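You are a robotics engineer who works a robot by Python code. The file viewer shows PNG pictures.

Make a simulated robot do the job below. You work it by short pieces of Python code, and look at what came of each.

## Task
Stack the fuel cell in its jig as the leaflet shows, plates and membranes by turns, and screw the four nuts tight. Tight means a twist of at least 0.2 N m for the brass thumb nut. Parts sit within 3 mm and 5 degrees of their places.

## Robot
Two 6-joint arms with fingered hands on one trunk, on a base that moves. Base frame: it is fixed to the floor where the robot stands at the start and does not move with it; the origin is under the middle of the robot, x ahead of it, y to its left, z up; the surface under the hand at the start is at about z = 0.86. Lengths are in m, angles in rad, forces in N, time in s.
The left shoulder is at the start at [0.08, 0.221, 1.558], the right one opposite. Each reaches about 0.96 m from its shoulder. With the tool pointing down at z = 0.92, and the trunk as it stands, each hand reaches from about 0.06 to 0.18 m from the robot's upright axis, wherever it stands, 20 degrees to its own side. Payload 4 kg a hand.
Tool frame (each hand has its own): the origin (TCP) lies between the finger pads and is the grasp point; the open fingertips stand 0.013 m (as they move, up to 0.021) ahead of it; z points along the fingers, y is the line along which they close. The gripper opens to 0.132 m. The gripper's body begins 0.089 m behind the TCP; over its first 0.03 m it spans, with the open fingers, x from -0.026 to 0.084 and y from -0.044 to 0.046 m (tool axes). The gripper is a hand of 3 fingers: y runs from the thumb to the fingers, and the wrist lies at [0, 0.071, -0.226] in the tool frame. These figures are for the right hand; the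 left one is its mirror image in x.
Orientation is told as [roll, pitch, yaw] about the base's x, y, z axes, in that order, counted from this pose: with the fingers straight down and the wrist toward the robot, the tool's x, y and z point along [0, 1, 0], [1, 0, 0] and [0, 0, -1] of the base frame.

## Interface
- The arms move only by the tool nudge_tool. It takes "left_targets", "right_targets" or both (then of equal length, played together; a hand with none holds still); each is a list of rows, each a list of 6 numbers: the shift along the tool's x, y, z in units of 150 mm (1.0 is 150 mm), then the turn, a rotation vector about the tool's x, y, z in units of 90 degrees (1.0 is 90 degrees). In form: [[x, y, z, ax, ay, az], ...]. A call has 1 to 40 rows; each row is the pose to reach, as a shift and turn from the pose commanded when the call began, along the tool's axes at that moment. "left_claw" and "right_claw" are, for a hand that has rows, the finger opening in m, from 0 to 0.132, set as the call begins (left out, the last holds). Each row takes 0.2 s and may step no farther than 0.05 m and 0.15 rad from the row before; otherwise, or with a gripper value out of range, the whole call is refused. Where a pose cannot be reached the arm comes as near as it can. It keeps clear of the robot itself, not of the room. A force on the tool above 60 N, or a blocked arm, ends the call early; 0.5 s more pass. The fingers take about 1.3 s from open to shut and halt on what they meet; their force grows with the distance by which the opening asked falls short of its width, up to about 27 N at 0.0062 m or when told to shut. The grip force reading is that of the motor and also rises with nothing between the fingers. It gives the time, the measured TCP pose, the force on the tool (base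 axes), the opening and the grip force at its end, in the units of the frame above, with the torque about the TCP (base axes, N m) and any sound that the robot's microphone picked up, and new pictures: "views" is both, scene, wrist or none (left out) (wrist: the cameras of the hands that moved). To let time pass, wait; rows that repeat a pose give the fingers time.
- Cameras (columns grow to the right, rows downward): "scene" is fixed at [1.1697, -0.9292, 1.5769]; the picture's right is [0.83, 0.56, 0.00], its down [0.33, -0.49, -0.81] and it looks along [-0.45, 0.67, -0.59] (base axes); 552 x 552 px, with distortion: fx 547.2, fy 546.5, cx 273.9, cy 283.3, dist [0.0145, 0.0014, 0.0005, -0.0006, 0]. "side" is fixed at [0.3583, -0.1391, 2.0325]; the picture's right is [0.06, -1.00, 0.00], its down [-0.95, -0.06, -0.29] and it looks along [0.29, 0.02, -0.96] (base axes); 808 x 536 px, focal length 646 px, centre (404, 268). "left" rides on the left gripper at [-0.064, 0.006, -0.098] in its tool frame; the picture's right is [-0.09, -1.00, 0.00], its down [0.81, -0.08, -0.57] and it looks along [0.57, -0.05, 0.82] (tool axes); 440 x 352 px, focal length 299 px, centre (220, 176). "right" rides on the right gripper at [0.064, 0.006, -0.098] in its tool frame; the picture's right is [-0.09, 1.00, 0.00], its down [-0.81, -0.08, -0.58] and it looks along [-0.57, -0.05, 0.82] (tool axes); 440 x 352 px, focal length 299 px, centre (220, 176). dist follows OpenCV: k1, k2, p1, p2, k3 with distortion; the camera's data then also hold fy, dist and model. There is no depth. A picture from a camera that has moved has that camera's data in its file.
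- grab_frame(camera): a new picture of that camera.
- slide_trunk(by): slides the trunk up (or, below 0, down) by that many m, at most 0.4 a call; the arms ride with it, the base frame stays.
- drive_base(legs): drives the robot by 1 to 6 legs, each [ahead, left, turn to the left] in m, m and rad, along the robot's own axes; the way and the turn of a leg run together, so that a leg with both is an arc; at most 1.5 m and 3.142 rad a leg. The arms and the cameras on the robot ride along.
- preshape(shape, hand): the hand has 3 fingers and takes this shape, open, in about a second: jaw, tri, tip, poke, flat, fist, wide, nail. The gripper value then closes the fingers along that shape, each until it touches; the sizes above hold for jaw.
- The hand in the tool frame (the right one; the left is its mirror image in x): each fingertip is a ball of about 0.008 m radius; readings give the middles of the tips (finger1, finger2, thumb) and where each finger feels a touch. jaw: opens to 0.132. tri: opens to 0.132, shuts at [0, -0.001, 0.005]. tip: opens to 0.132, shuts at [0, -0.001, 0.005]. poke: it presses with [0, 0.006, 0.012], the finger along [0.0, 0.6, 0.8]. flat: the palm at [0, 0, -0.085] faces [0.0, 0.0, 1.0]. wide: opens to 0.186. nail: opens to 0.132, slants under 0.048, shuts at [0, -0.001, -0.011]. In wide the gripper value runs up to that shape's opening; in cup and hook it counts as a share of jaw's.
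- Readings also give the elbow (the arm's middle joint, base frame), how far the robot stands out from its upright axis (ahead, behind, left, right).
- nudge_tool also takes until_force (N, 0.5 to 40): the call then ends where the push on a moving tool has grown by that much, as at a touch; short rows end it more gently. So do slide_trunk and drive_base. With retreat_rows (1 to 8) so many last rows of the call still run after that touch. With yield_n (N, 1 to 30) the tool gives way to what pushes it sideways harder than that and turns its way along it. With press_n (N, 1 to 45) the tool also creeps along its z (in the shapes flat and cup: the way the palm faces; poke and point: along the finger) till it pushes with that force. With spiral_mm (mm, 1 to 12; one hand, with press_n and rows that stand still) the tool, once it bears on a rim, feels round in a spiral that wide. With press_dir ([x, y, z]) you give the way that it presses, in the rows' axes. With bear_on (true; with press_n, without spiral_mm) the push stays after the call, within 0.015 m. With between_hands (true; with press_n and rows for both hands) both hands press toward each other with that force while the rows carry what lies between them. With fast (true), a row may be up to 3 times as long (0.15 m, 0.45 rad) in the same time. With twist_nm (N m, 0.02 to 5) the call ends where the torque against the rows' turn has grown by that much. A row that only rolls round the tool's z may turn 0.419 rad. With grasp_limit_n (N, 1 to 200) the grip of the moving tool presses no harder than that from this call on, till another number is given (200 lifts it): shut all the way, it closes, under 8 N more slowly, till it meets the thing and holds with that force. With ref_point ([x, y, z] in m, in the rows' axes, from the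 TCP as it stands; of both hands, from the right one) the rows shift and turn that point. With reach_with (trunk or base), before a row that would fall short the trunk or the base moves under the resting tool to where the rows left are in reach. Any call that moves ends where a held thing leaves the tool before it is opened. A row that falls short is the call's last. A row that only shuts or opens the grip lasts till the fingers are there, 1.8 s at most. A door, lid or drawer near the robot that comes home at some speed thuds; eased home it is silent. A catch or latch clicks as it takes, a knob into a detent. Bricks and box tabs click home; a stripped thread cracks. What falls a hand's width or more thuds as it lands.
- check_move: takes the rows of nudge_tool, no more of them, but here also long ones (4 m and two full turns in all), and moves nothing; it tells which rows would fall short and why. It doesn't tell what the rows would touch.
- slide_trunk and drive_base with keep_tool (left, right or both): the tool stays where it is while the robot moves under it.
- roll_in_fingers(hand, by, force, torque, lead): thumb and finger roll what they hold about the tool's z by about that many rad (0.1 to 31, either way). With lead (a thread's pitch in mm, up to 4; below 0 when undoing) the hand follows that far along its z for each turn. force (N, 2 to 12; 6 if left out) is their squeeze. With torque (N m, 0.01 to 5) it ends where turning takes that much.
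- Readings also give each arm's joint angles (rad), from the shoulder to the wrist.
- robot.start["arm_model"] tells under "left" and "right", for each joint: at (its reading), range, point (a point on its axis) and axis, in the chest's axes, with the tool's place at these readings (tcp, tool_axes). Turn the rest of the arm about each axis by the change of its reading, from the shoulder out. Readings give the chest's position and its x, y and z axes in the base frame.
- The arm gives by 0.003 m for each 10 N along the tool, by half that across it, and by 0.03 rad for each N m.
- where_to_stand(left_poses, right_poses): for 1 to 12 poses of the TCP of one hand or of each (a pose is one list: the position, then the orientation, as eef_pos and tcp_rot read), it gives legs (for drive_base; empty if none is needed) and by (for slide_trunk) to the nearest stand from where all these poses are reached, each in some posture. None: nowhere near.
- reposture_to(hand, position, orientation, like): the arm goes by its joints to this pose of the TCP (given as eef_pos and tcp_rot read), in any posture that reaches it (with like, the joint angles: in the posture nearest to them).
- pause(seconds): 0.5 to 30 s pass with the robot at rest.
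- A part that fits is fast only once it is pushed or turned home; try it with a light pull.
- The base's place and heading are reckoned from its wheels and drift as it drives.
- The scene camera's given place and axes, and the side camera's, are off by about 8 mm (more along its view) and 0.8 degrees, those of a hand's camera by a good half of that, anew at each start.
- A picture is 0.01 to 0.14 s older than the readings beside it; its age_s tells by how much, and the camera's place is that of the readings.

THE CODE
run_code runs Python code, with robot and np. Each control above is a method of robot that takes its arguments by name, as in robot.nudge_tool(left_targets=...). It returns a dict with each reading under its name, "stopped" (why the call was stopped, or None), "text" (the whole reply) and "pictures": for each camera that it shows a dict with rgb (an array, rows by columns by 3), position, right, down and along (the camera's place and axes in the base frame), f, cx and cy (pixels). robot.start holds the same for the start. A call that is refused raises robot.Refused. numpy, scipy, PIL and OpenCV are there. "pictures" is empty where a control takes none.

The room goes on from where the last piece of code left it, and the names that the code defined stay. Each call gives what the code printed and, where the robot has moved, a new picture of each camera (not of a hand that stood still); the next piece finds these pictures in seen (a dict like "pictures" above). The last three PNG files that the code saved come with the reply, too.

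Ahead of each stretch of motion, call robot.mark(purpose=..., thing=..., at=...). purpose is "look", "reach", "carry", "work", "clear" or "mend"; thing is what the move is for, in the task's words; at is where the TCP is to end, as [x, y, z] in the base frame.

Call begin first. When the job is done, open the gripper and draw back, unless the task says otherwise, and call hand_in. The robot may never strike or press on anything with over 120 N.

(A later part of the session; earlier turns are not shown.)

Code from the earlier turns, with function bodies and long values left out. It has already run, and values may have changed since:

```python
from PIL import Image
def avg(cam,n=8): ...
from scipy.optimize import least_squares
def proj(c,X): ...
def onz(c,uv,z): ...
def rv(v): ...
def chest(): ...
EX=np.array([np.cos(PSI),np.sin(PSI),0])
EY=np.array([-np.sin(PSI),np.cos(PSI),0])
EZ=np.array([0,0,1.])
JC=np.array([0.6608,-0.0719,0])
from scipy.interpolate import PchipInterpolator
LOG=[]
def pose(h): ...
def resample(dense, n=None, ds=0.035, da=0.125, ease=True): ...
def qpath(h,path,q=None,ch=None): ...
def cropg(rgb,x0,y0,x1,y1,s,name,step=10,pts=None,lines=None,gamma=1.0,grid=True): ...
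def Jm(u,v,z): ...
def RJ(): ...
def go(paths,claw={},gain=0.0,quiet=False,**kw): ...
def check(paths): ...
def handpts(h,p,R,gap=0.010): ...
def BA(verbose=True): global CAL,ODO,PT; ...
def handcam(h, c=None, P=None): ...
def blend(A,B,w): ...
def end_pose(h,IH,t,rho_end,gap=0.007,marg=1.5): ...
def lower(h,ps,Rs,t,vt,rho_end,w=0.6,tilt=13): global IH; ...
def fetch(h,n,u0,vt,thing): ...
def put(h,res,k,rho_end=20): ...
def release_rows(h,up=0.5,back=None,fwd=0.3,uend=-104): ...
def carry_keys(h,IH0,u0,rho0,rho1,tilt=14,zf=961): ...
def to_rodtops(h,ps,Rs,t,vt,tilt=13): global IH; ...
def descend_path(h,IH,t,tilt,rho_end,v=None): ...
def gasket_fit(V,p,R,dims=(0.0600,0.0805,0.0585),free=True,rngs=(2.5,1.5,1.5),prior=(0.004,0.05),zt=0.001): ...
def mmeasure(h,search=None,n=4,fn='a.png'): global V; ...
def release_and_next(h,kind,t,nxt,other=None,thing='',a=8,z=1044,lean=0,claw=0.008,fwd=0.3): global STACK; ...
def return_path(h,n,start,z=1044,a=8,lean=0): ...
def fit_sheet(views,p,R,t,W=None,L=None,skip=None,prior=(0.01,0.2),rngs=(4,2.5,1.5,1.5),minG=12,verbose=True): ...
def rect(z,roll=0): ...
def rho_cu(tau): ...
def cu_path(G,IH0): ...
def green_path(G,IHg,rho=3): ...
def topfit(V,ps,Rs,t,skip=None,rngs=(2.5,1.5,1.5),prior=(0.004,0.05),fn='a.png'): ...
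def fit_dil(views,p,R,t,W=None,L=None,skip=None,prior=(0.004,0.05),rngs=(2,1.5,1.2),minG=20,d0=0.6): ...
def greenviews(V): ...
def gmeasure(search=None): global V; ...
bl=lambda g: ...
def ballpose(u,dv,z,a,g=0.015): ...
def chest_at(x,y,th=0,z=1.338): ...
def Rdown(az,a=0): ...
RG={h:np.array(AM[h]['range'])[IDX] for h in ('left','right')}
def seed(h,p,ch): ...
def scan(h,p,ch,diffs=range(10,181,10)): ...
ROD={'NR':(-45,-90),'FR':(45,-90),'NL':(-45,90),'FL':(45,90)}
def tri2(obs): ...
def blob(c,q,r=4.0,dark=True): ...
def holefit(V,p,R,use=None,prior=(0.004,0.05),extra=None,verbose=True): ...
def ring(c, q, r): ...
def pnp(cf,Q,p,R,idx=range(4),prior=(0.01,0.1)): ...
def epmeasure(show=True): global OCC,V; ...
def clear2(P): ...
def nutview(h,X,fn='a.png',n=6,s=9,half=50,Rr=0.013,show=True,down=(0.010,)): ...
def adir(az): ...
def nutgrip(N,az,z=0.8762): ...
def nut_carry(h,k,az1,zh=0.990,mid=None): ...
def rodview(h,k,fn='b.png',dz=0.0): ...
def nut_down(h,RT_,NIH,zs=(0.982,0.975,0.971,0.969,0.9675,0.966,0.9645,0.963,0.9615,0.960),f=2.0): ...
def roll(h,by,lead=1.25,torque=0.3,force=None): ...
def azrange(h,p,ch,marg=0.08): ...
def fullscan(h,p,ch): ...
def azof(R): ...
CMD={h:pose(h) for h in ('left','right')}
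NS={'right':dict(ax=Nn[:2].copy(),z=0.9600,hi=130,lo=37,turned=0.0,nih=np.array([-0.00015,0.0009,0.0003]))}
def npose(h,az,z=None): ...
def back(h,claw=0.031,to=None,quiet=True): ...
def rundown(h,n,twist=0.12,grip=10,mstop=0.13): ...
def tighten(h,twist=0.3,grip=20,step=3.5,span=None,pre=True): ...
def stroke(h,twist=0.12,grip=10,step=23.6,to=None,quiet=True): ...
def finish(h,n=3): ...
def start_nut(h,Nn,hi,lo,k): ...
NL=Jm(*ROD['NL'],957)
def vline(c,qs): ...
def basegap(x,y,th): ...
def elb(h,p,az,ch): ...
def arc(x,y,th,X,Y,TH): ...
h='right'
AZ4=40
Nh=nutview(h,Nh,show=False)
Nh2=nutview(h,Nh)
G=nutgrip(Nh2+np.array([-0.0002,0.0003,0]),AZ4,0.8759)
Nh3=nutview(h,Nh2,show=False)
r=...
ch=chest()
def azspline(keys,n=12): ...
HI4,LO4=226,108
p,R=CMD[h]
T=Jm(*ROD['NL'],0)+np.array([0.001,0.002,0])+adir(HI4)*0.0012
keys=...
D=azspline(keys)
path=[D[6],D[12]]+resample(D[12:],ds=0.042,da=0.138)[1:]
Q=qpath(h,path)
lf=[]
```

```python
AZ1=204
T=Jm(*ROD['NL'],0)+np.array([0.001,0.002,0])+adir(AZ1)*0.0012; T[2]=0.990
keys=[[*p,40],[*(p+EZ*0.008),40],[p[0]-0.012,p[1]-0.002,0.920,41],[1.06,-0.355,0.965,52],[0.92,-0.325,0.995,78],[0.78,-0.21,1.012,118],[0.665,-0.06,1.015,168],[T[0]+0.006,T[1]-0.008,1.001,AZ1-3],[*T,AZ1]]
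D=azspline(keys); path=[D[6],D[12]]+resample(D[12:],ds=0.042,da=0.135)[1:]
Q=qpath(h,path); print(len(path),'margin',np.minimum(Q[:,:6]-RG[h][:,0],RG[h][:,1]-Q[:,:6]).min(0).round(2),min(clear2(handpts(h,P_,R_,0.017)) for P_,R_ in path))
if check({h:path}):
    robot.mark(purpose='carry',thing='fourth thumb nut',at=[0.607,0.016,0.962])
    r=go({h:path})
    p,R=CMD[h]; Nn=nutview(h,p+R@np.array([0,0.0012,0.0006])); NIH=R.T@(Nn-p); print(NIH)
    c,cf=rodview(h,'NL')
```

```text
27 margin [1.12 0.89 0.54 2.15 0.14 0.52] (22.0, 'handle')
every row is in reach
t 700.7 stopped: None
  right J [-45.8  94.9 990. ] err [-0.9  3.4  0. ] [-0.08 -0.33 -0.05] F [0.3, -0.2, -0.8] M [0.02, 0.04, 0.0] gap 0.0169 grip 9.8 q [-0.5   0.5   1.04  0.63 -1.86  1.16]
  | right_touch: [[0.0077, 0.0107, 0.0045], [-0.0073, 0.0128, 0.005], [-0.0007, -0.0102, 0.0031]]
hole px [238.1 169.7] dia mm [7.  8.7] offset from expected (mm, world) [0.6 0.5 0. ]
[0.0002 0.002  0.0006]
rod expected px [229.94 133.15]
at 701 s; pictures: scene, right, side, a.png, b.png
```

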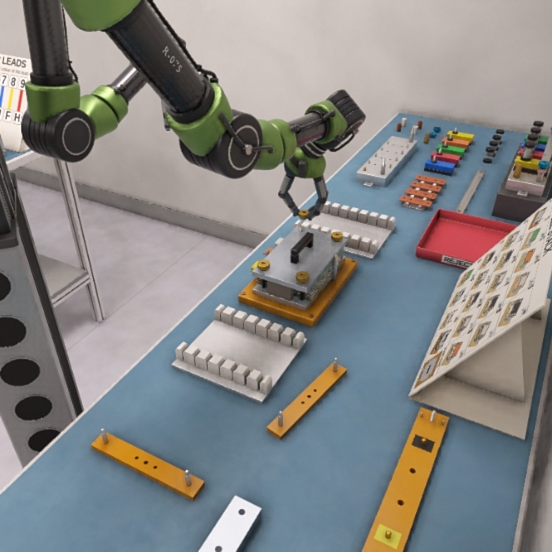

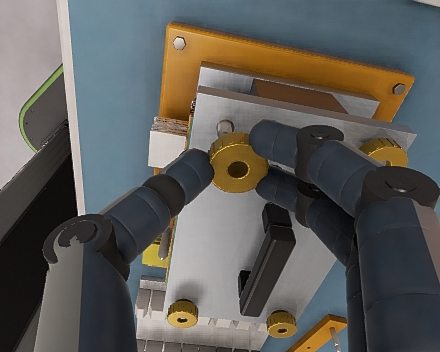

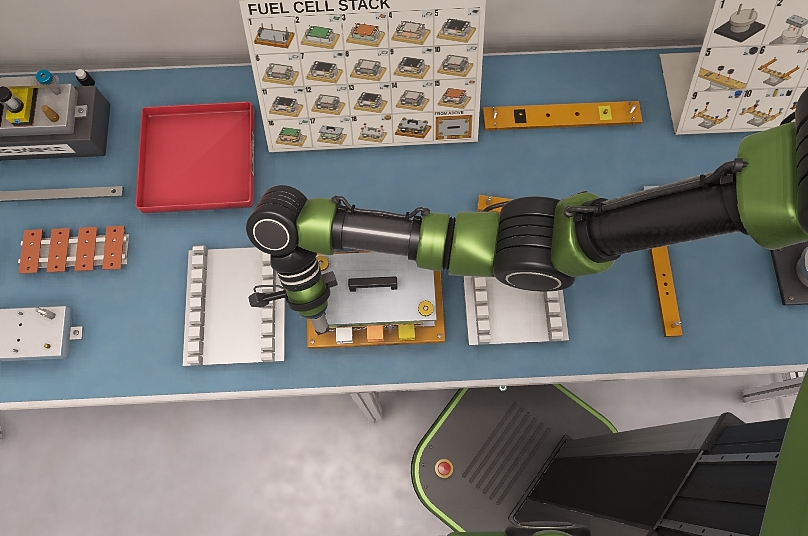

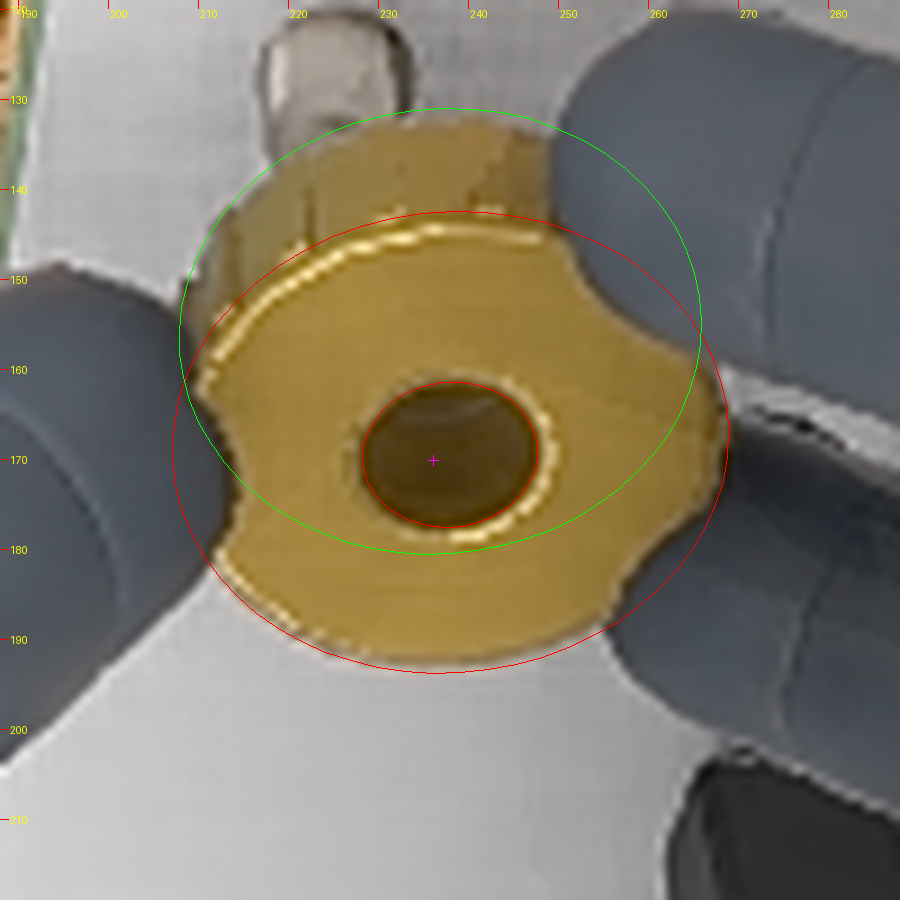

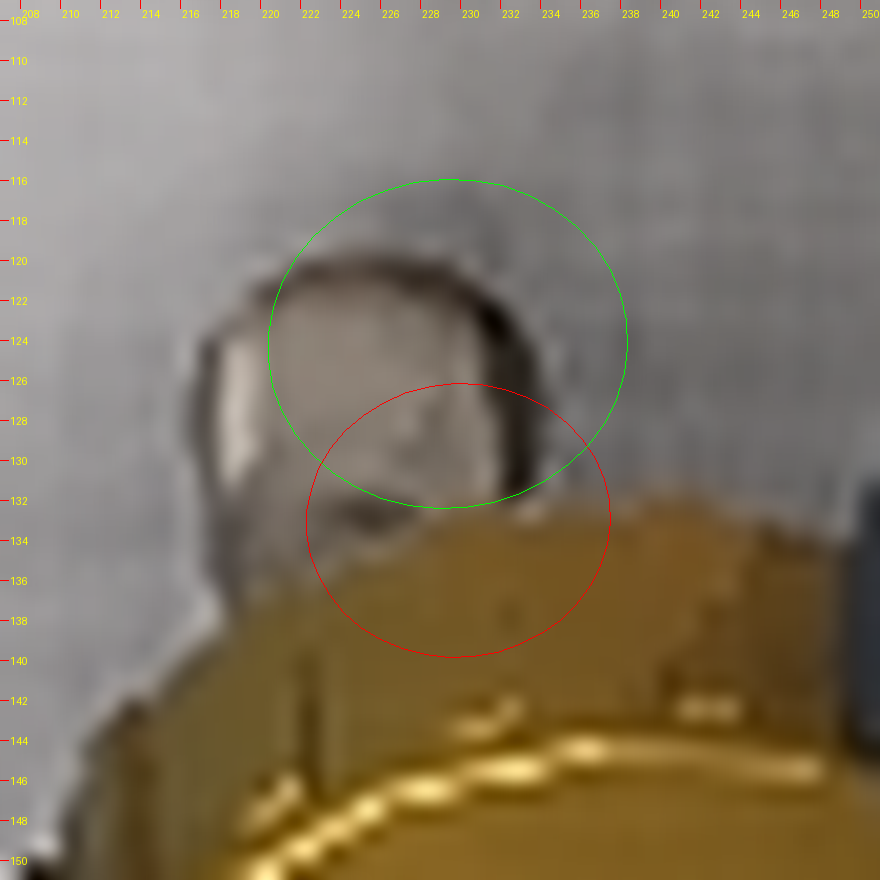

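```python
cropg(c['rgb'],160,25,200,65,11,None).save('a.png')
ims=[cropg(c['rgb'],x-20,y-20,x+20,y+20,11,None,step=4) for x,y in [(179,43),(399,89),(183,318),(283,328)]]
W=Image.new('RGB',(880,880)); [W.paste(im,(440*(i%2),440*(i//2))) for i,im in enumerate(ims)]; W.save('a.png')
XS=[PT['boltNL'],PT['boltFL'],Jm(*ROD['NR'],954.8),Jm(*ROD['FR'],954.8),Jm(*ROD['NL'],952.3)]
print(proj(cf,XS).round(1))
```

```text
[[184.3  40.9]
 [403.5  92. ]
 [181.2 318.5]
 [280.8 330.1]
 [229.9 133.2]]
at 701 s; pictures: a.png
```

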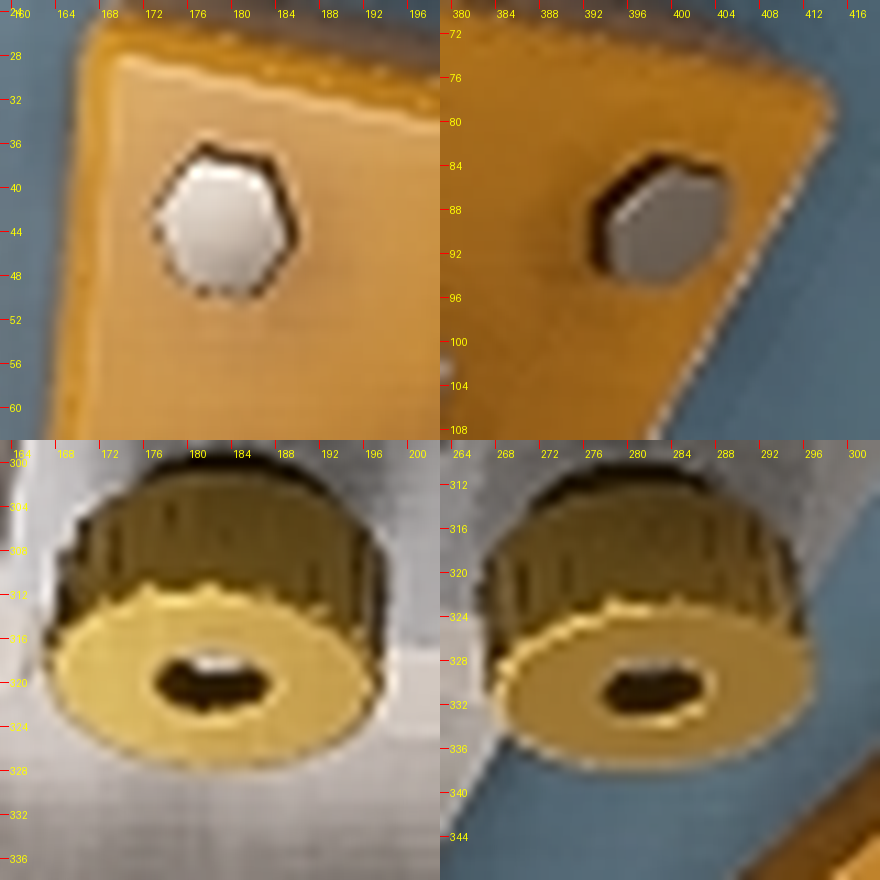

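```python
UV=np.array([(178.6,43.9),(399.0,89.6),(182.4,319.7),(281.4,330.4),(225.3,136.5)]); XS=np.array(XS)
def tr(x,X): return (X-JC)@rv(np.array([x[4],x[5],x[3]])).T+JC+x[:3]
def res(x): return np.r_[(proj(cf,tr(x,XS))-UV).ravel(),x[4:]/0.008*0.3]
o=least_squares(res,np.zeros(6)); print(o.x.round(4),res(o.x).round(2)); Tf=tr(o.x,XS[4:5])[0]; print('fit rod top',Tf,'direct',onz(cf,UV[4],0.952),onz(cf,UV[4],Tf[2]))
JFIT=o.x.copy()
```

```text
[-0.0102 -0.0004  0.0001  0.0183  0.0009  0.0103] [-0.08  0.13  0.27  0.51 -0.27  0.45  0.39 -0.72 -0.19 -0.33  0.03  0.38]
fit rod top [0.6045 0.0118 0.953 ] direct [0.6048 0.0111 0.952 ] [0.6046 0.0116 0.953 ]
at 701 s; pictures: none, as the robot has not moved
```

```python
RT_=np.array([0.6047,0.0114,0.9525])
r,xy=nut_down(h,RT_,NIH,zs=(0.982,0.975,0.971,0.969,0.9675,0.966,0.9645,0.963,0.9615,0.960,0.959),f=3)
p,R=CMD[h]; Nn=nutview(h,p+R@NIH); print(p,xy,Nn)
```

```text
t 702.8 stopped: stopped in row 6 (right hand): the force on the tool changed by as much as was asked; the commanded pose now lies on the row's line, as far along as the tool got
  right J [-48.4  89.2 969.1] err [ 0.4  2.4 10.1] [-0.08 -0.33 -0.05] F [-0.2, 0.3, 0.4] M [-0.02, 0.02, -0.01] gap 0.017 grip 9.8 q [-0.5   0.49  1.    0.62 -1.81  1.13]
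  | right_touch: [[0.0081, 0.011, 0.0046], [-0.0069, 0.0134, 0.0049], [-0.0013, -0.0102, 0.004]]
  | stopped in row 6 (right hand): the force on the tool changed by as much as was asked; the commanded pose now lies on the row's line, as far along as the tool got
hole px [237.9 170.2] dia mm [7.  8.6] offset from expected (mm, world) [ 0.  -0.2  0. ]
[0.6031 0.0128 0.9691] [0.603  0.0104] [0.6049 0.0135 0.9685]
at 703 s; pictures: scene, right, side, a.png
```

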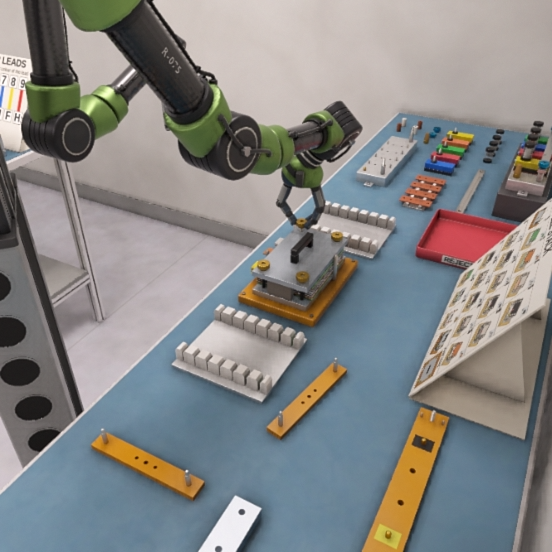

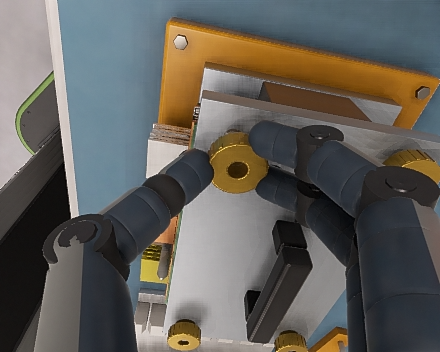

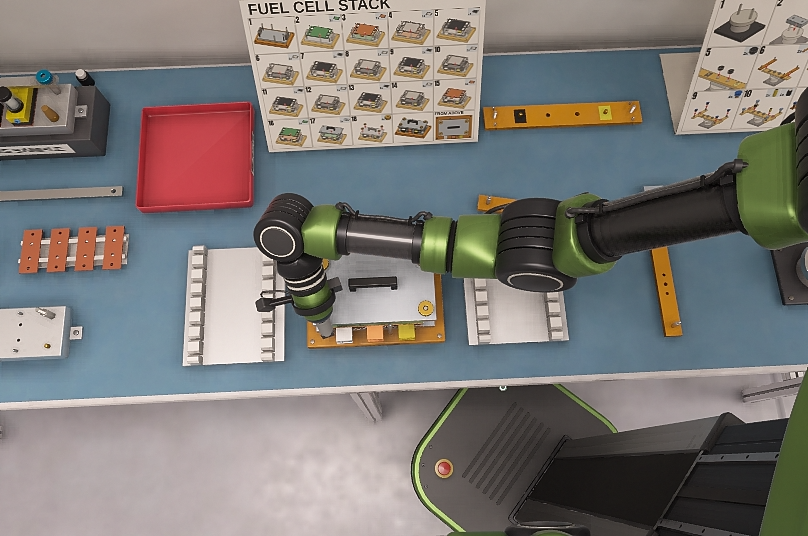

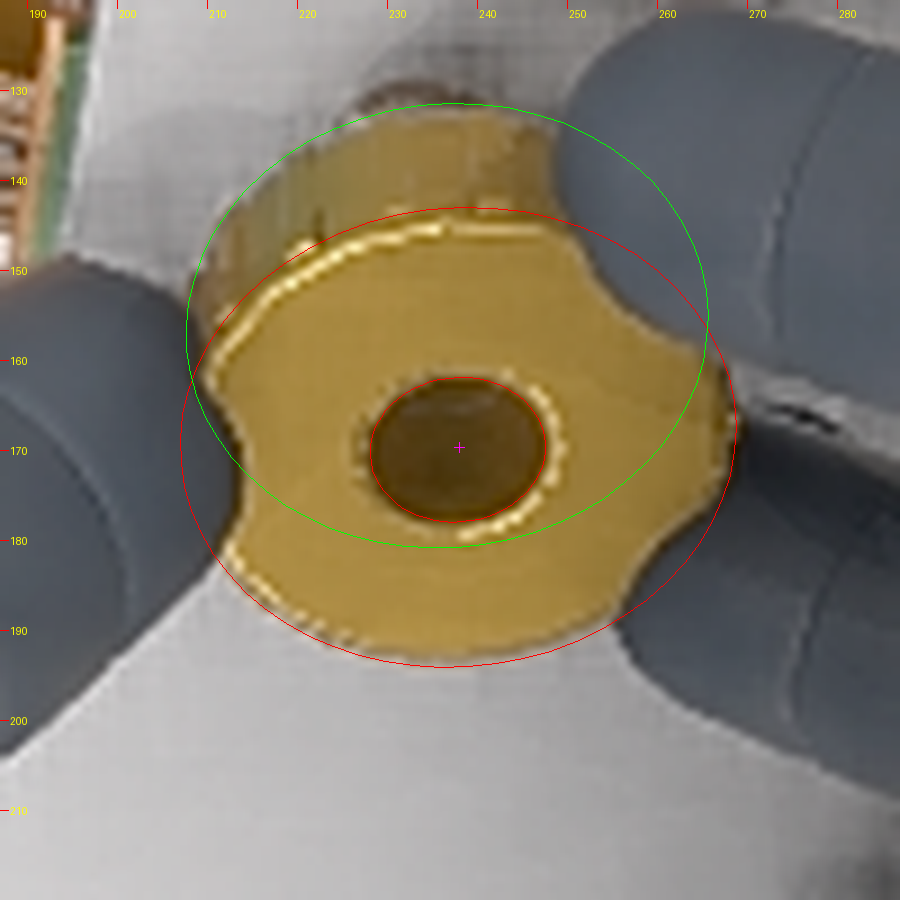

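```python
c2=avg(h,10); cf2=handcam(h)
ims=[cropg(c2['rgb'],x-20,y-20,x+20,y+20,11,None,step=4) for x,y in [(180,42),(419,93),(183,335),(234,134)]]
W=Image.new('RGB',(880,880)); [W.paste(im,(440*(i%2),440*(i//2))) for i,im in enumerate(ims)]; W.save('a.png')
cropg(c2['rgb'],218,120,250,144,28,'b.png',step=2)
```

```text
at 703 s; pictures: a.png, b.png
```

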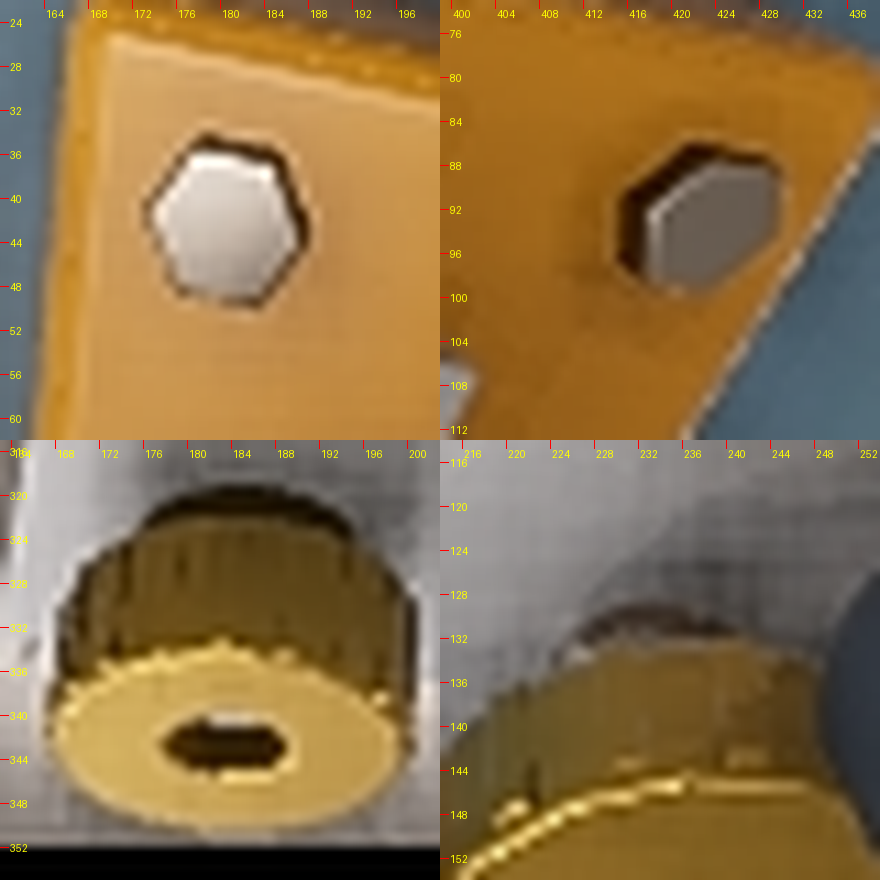

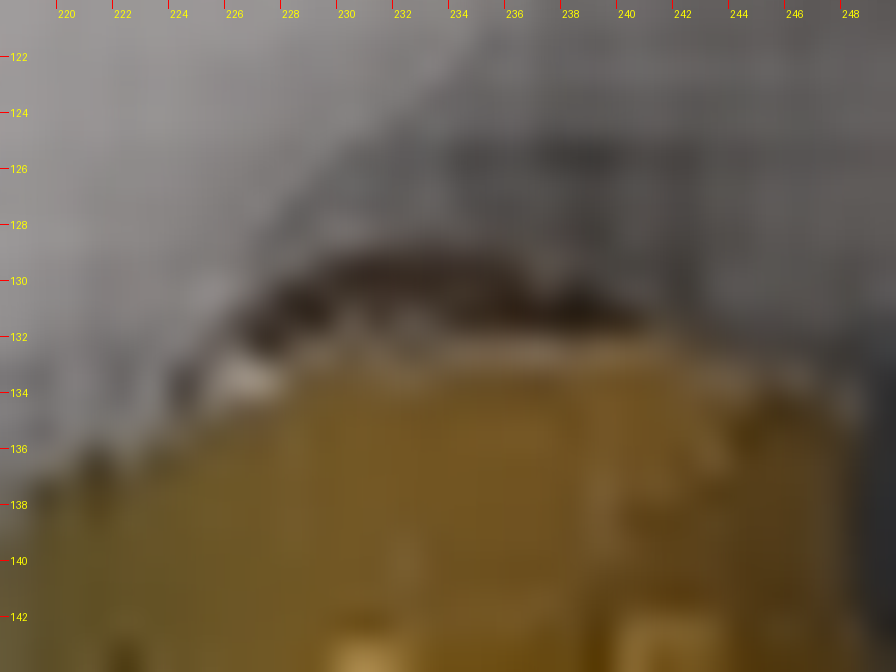

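```python
Xs=[onz(cf,UV[0],tr(JFIT,XS[:1])[0][2]),onz(cf,UV[1],tr(JFIT,XS[1:2])[0][2]),onz(cf,UV[2],tr(JFIT,XS[2:3])[0][2]),onz(cf,(225.2,119.7),0.9425)]
U2=np.array([(180.4,42.6),(422.7,93.6),(183.2,342.5),(233.0,128.9)]); Xs=np.array(Xs)
def tr2(x,X): return (X-Tf)@rv(x[3:]).T+Tf+x[:3]
f2=lambda x: np.r_[(proj(cf2,tr2(x,Xs))-U2).ravel(),x[3:]/0.004*0.3]
o=least_squares(f2,np.zeros(6)); print(o.x.round(4),f2(o.x).round(2))
rod=tr2(o.x,np.array([[0.6046,0.0116,0.953]]))[0]; p,R=CMD[h]; print('rod',rod,'tcp',p)
for dz in (0.0,0.0006,0.0012,0.002):
    N=onz(cf2,(237.9,170.2),p[2]-dz); print(dz,'rod - nut (mm): world',((rod-N)*1000).round(2),'tool',(R.T@(rod-N)*1000).round(2),'nih',(R.T@(N-p)*1000).round(2))
print(R[:,2], LOG[-1].get('right_ft_force'))
```

```text
[-0.0014  0.0032  0.0002 -0.0017 -0.006  -0.0027] [-0.43  0.08  0.04  0.07  0.02 -0.12  0.31 -0.05 -0.13 -0.45 -0.21]
rod [0.6032 0.0148 0.9532] tcp [0.6031 0.0128 0.9691]
0.0 rod - nut (mm): world [ -1.44   0.85 -15.85] tool [ 1.41 -1.05 15.84] nih [0.36 1.9  0.01]
0.0006 rod - nut (mm): world [ -1.62   1.23 -15.25] tool [ 1.82 -1.06 15.24] nih [-0.05  1.91  0.61]
0.0012 rod - nut (mm): world [ -1.79   1.6  -14.65] tool [ 2.23 -1.06 14.64] nih [-0.46  1.91  1.21]
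0.002 rod - nut (mm): world [ -2.03   2.1  -13.85] tool [ 2.78 -1.07 13.84] nih [-1.    1.92  2.01]
[ 0.0058 -0.0007 -1.    ] [-0.2, 0.3, 0.4]
at 703 s; pictures: none, as the robot has not moved
```

```python
p,R=CMD[h]; d=np.array([-0.0017,0.0013,0])
r=go({h:[(p+d,R)]})
c3=avg(h,10); cf3=handcam(h,P=pose(h)); print(pose(h)[0]-p)
print('expected marks',proj(cf3,tr2(o.x,Xs)).round(1))
ims=[cropg(c3['rgb'],x-20,y-20,x+20,y+20,11,None,step=4,pts=proj(cf3,tr2(o.x,Xs))) for x,y in [(180,42),(419,93),(183,332),(234,134)]]
W=Image.new('RGB',(880,880)); [W.paste(im,(440*(i%2),440*(i//2))) for i,im in enumerate(ims)]; W.save('a.png')
```

```text
t 703.4 stopped: None
  right J [-49.7  90.8 967.9] err [ 0.3  0.1 -1.2] [-0.09  0.09  0.17] F [0.4, -0.2, -0.1] M [0.02, 0.01, 0.01] gap 0.017 grip 10.3 q [-0.51  0.5   0.98  0.62 -1.8   1.12]
  | right_touch: [[0.0082, 0.0113, 0.0046], [-0.0064, 0.0128, 0.0053], [-0.0012, -0.0101, 0.0041]]
[-0.0014  0.0014 -0.0012]
expected marks [[181.9  46. ]
 [424.3  97.5]
 [183.7 344.6]
 [235.3 133.3]]
at 703 s; pictures: scene, side, a.png
```

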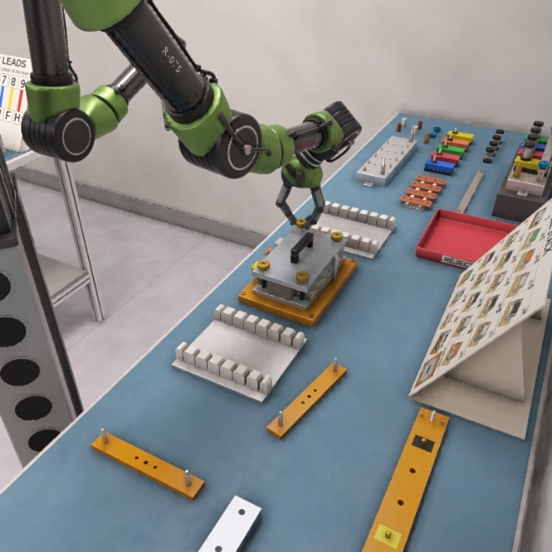

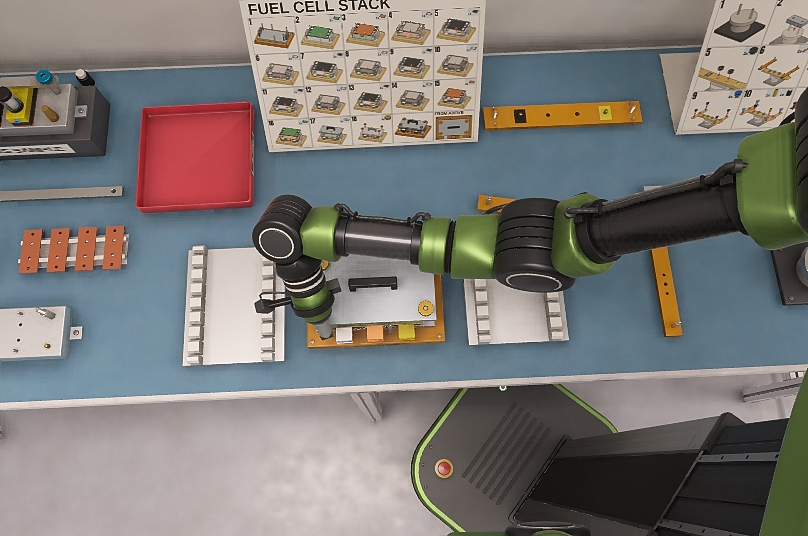

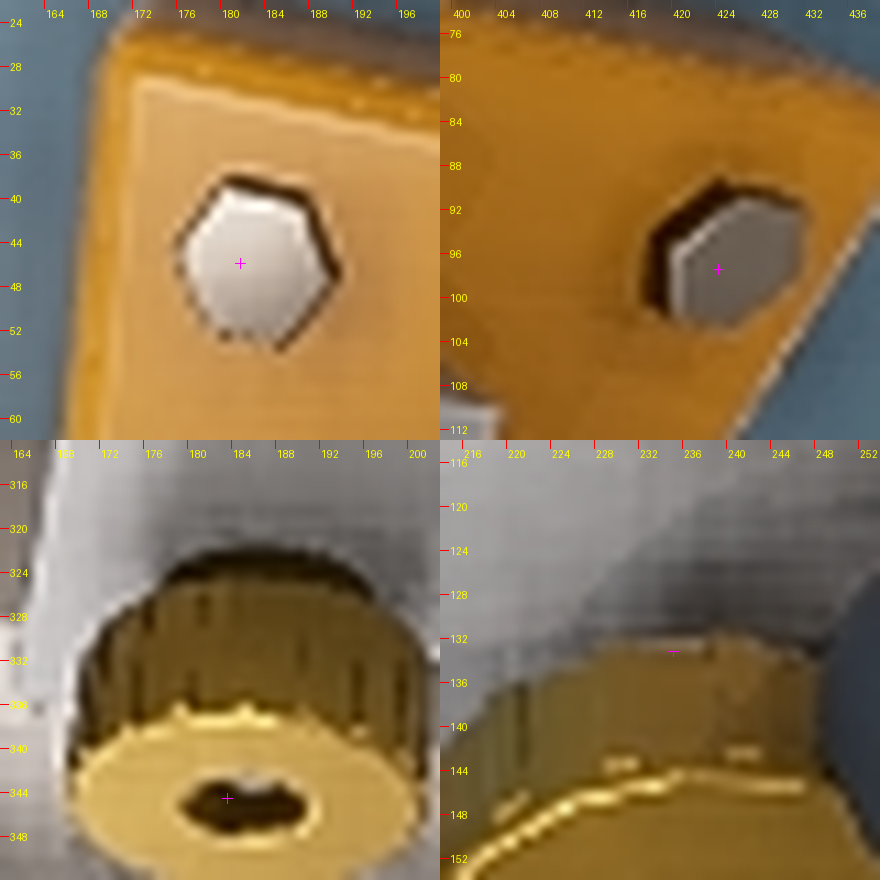

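```python
CMD[h]=pose(h); p,R=CMD[h]
r=go({h:[(np.r_[p[:2],z],R) for z in (0.9668,0.9656,0.9644,0.9632,0.962,0.9608,0.9596)]},until_force=3)
p,R=CMD[h]; Nn=nutview(h,p+R@NIH); print(p,Nn)
```

```text
t 705.4 stopped: stopped in row 7 (right hand): the force on the tool changed by as much as was asked; the commanded pose now lies on the row's line, as far along as the tool got
  right J [-50.   91.4 962.9] err [-0.3  0.6  3.3] [-0.07  0.04 -0.17] F [2.9, 0.3, -0.5] M [-0.02, -0.01, 0.01] gap 0.0169 grip 9.9 q [-0.51  0.5   0.96  0.61 -1.78  1.12]
  | right_touch: [[0.0083, 0.011, 0.005], [-0.0069, 0.0126, 0.0062], [-0.0006, -0.0095, 0.0039]]
  | stopped in row 7 (right hand): the force on the tool changed by as much as was asked; the commanded pose now lies on the row's line, as far along as the tool got
hole px [237.9 169.6] dia mm [7.1 8.9] offset from expected (mm, world) [-0.1  0.   0. ]
[0.6013 0.0148 0.9629] [0.6029 0.0158 0.9623]
at 705 s; pictures: scene, right, side, a.png
```

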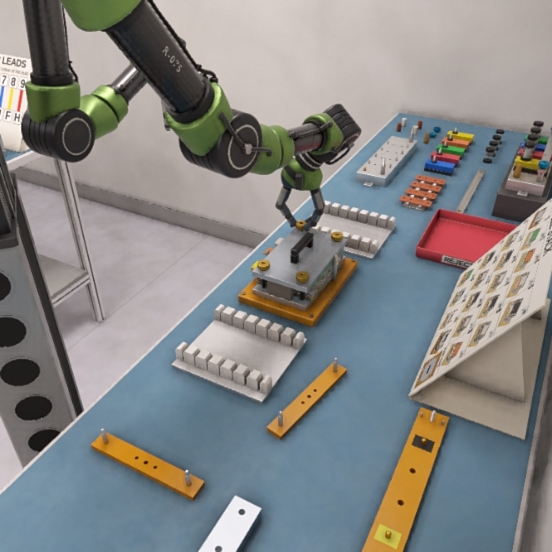

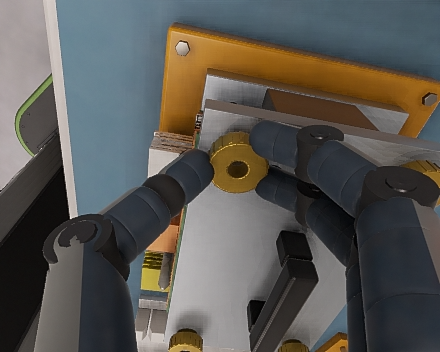

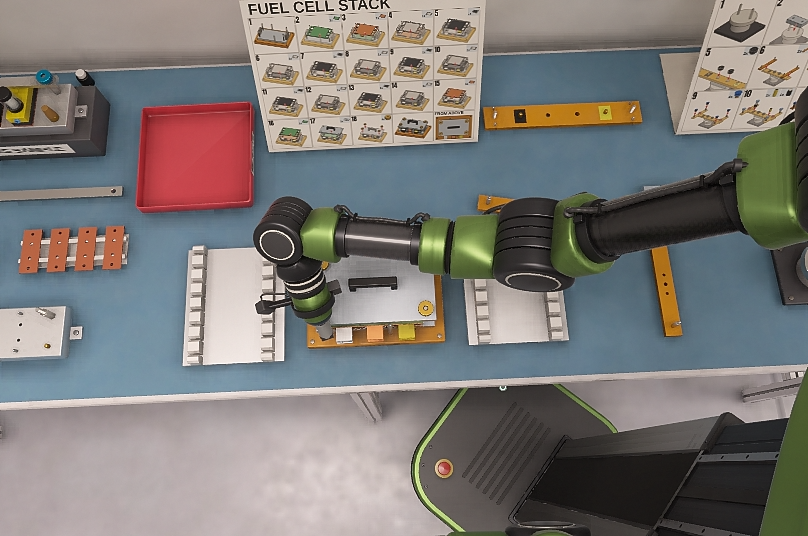

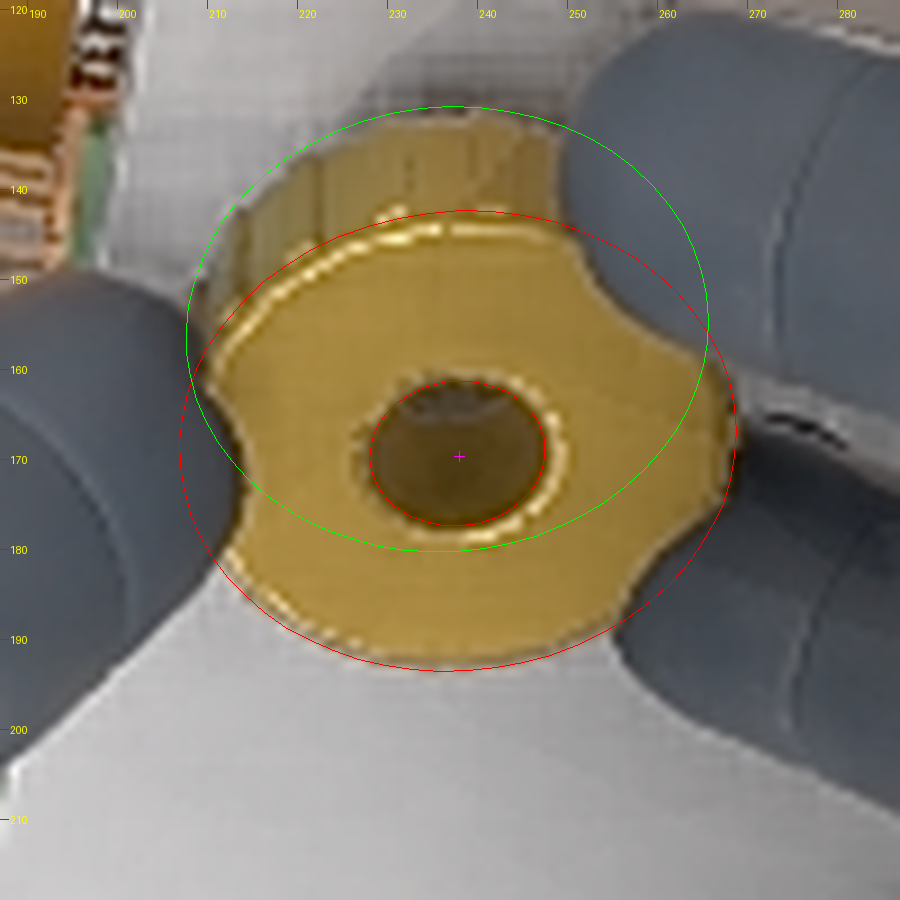

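```python
robot.mark(purpose='work',thing='fourth thumb nut',at=[0.603,0.015,0.957])
p,R=CMD[h]; NS[h]=s=dict(ax=Nn[:2]+np.array([0.0004,-0.0002]),z=Nn[2]-0.0004,hi=HI4,lo=LO4,turned=0.0,nih=R.T@(Nn-p)); print(s)
a=azof(R); print(a)
```

```text
{'ax': array([0.6033, 0.0156]), 'z': np.float64(0.9619029974612303), 'hi': 226, 'lo': 108, 'turned': 0.0, 'nih': array([0.0003, 0.0019, 0.0006])}
-156.05036416353158
at 705 s; pictures: none, as the robot has not moved
```

```python
def azof(R): return (np.degrees(np.arctan2(-R[1,1],-R[0,1]))+60)%360-60
a=azof(R); n=int(np.ceil((a-LO4)/23.6))
rows=[npose(h,x,s['z']-0.00125*(a-x)/360) for x in np.linspace(a,LO4,n+1)[1:]]
if check({h:rows}):
    r=go({h:rows},twist_nm=0.12); d=a-azof(pose(h)[1]); s['turned']+=d; s['z']-=0.00125*d/360; print(d)
    Nq=nutview(h,np.r_[s['ax'],s['z']])
```

```text
every row is in reach
t 706.9 stopped: None
  right J [-47.9  94.  961.7] err [ 0.6  0.2 -0.5] [ 0.2   0.16 -0.02] F [1.9, 0.8, 0.1] M [0.0, 0.0, 0.0] gap 0.0161 grip 10.0 q [-0.58  0.19  1.41  0.25 -0.94  2.75]
  | right_touch: [[0.0081, 0.0113, 0.0056], [-0.0071, 0.0126, 0.0049], [-0.0006, -0.0109, 0.0038]]
95.97043068441286
hole px [236.8 169.4] dia mm [6.9 9.4] offset from expected (mm, world) [-0.   0.5  0. ]
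at 707 s; pictures: scene, right, side, a.png
```

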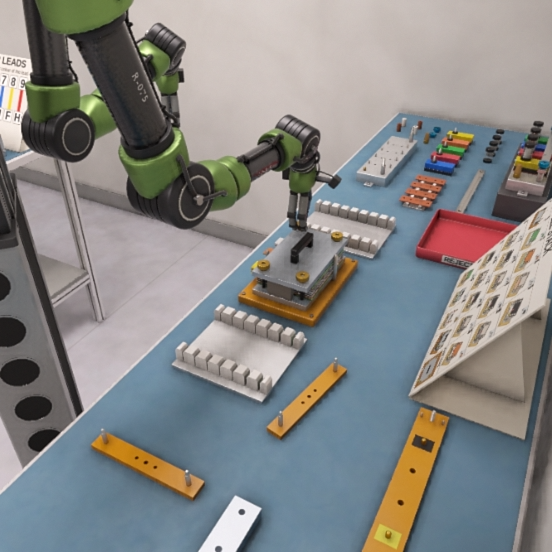

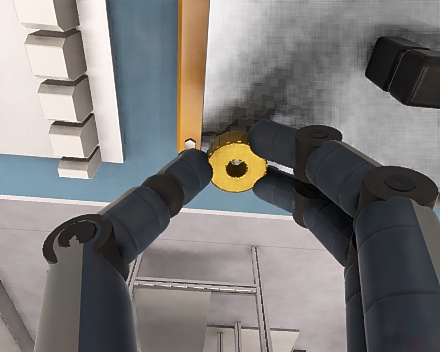

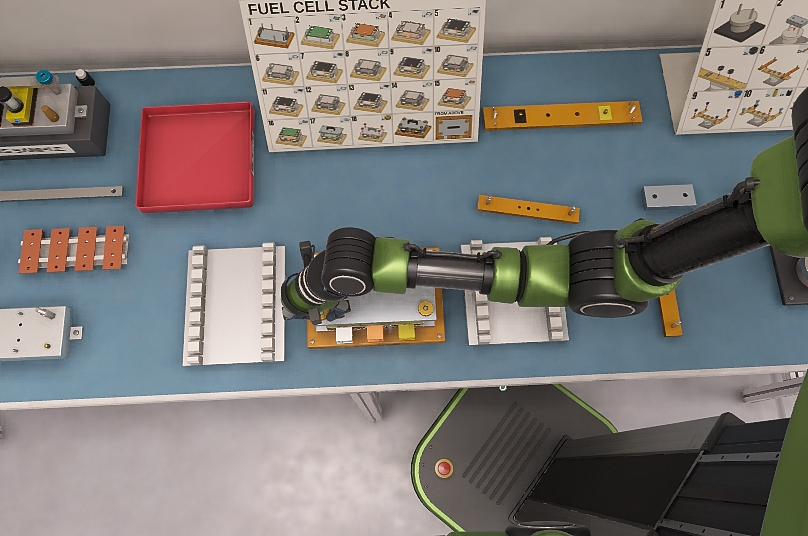

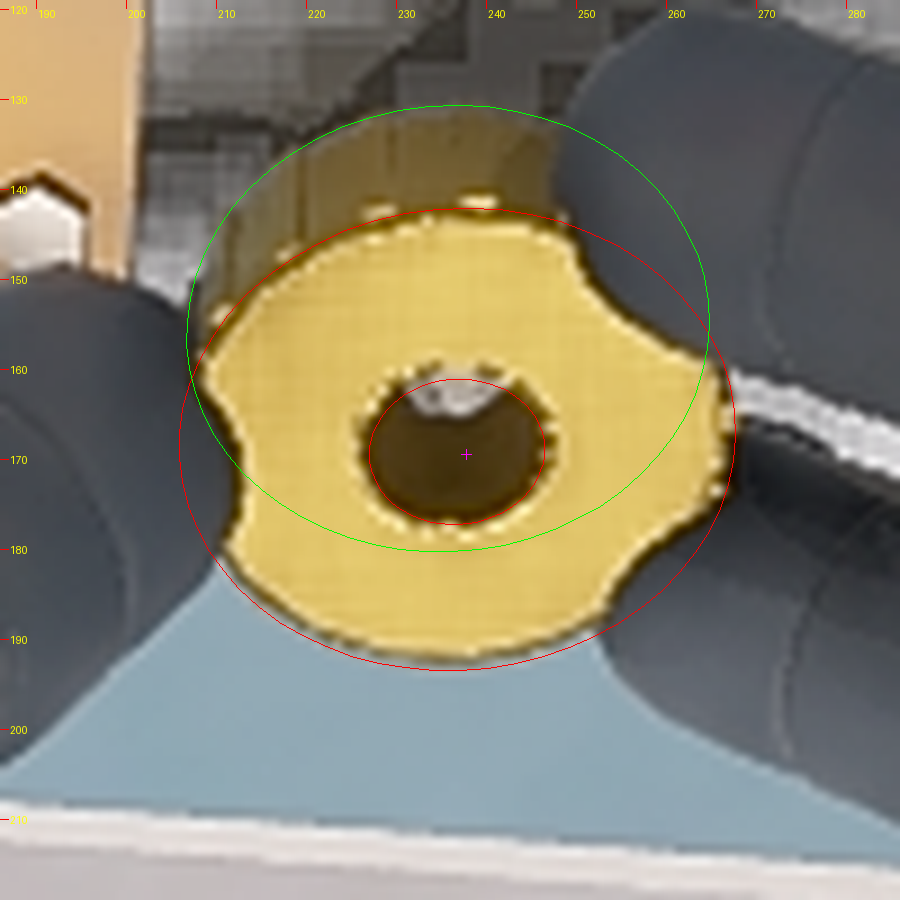

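```python
s['ax']=np.array([0.6036,0.0159]); s['nih']=np.array([-0.00015,0.0009,0.0016])
if check({h:[npose(h,x) for x in np.linspace(108,226,6)]}):
    r=back(h,quiet=False); Nq=nutview(h,np.r_[s['ax'],s['z']])
```

```text
every row is in reach
t 708.7 stopped: None
  right J [-49.6  90.3 963.5] err [-1.2 -1.5  0.3] [ 0.02  0.24 -0.05] F [0.0, 0.0, -0.3] M [0.01, 0.01, 0.0] gap 0.0314 grip 0.1 q [-0.53  0.58  0.82  0.47 -1.92  0.77]
hole px [236.7 169.5] dia mm [7.2 8.6] offset from expected (mm, world) [0.5 0.3 0. ]
at 709 s; pictures: scene, right, side, a.png
```

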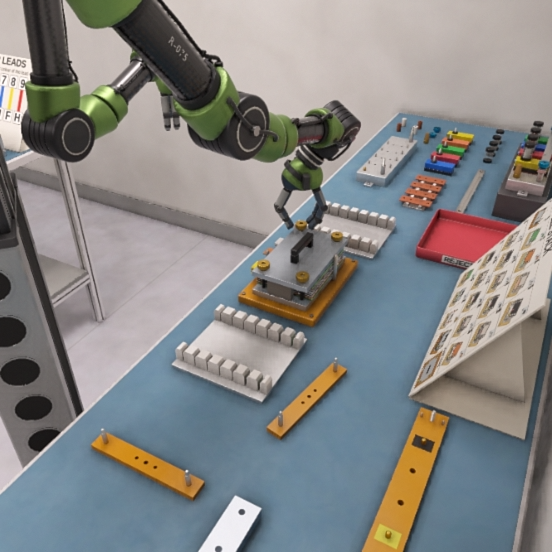

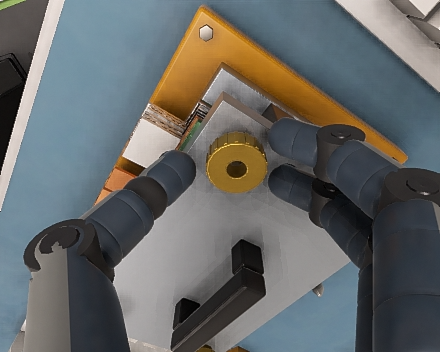

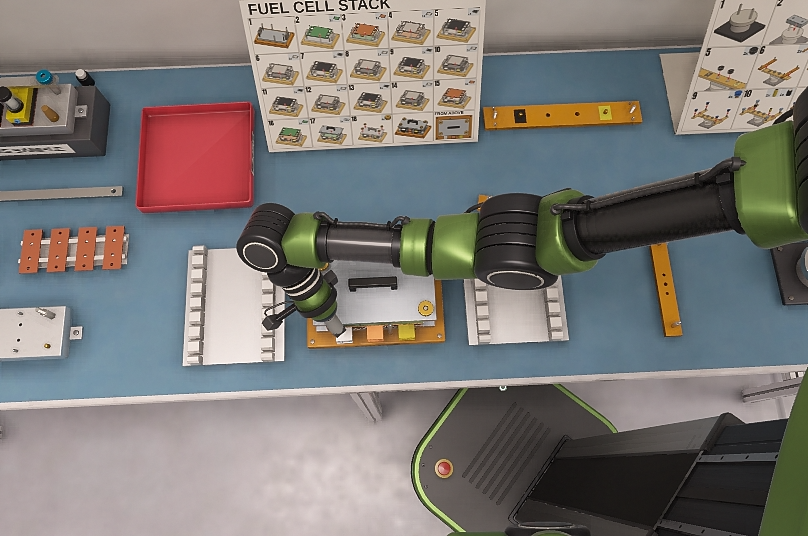

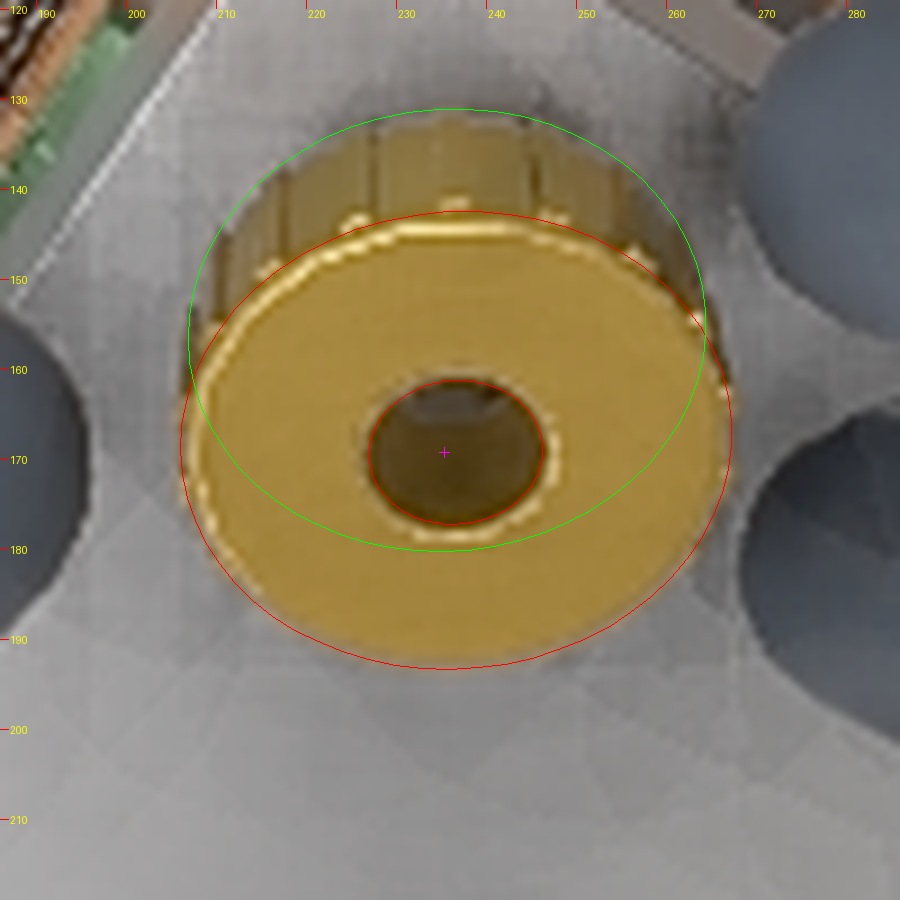

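```python
s['ax']=s['ax']+np.array([0.0003,0.0002])
r=stroke(h)
if not r['stopped']: r=rundown(h,4)
Nq=nutview(h,np.r_[s['ax'],s['z']])
```

```text
t 711.5 stopped: None
   turned 118 total 214 F [0.1, 0.0, -0.1] M [0.02, 0.0, -0.03] grip 9.9 gap 0.0184 z 0.9617 touch [[0.0062, 0.0116, 0.005], [-0.0083, 0.0107, 0.0059], [0.0009, -0.011, 0.0037]]
t 714.1 stopped: None
t 716.6 stopped: None
   turned 118 total 332 F [-0.3, -0.7, -0.2] M [-0.02, 0.01, 0.0] grip 7.2 gap 0.0179 z 0.9625 touch [[0.0069, 0.0098, 0.0048], [-0.0071, 0.0117, 0.0051], [0.0004, -0.0107, 0.0036]]
t 719.3 stopped: None
t 721.8 stopped: None
   turned 118 total 450 F [2.1, -0.8, 0.4] M [-0.04, -0.01, 0.05] grip 10.5 gap 0.0179 z 0.9639 touch [[0.0092, 0.0098, 0.0057], [-0.0091, 0.0097, 0.0048], [0.0005, -0.0121, 0.0043]]
t 724.5 stopped: None
t 727.1 stopped: None
   turned 118 total 568 F [-1.2, 0.0, -0.7] M [-0.01, 0.01, 0.04] grip 10.1 gap 0.0161 z 0.9626 touch [[0.0088, 0.0102, 0.0052], [-0.0068, 0.0125, 0.0053], [0.0008, -0.0099, 0.0038]]
t 729.8 stopped: None
t 732.3 stopped: None
   turned 118 total 686 F [1.4, -2.0, -0.1] M [-0.06, -0.04, 0.04] grip 9.8 gap 0.0189 z 0.9614 touch [[0.0092, 0.0103, 0.0049], [-0.0083, 0.0104, 0.005], [-0.0016, -0.012, 0.0037]]
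hole px [235.4 169.4] dia mm [7.8 9.4] offset from expected (mm, world) [-0.1 -0.   0. ]
at 732 s; pictures: scene, right, side, a.png
```

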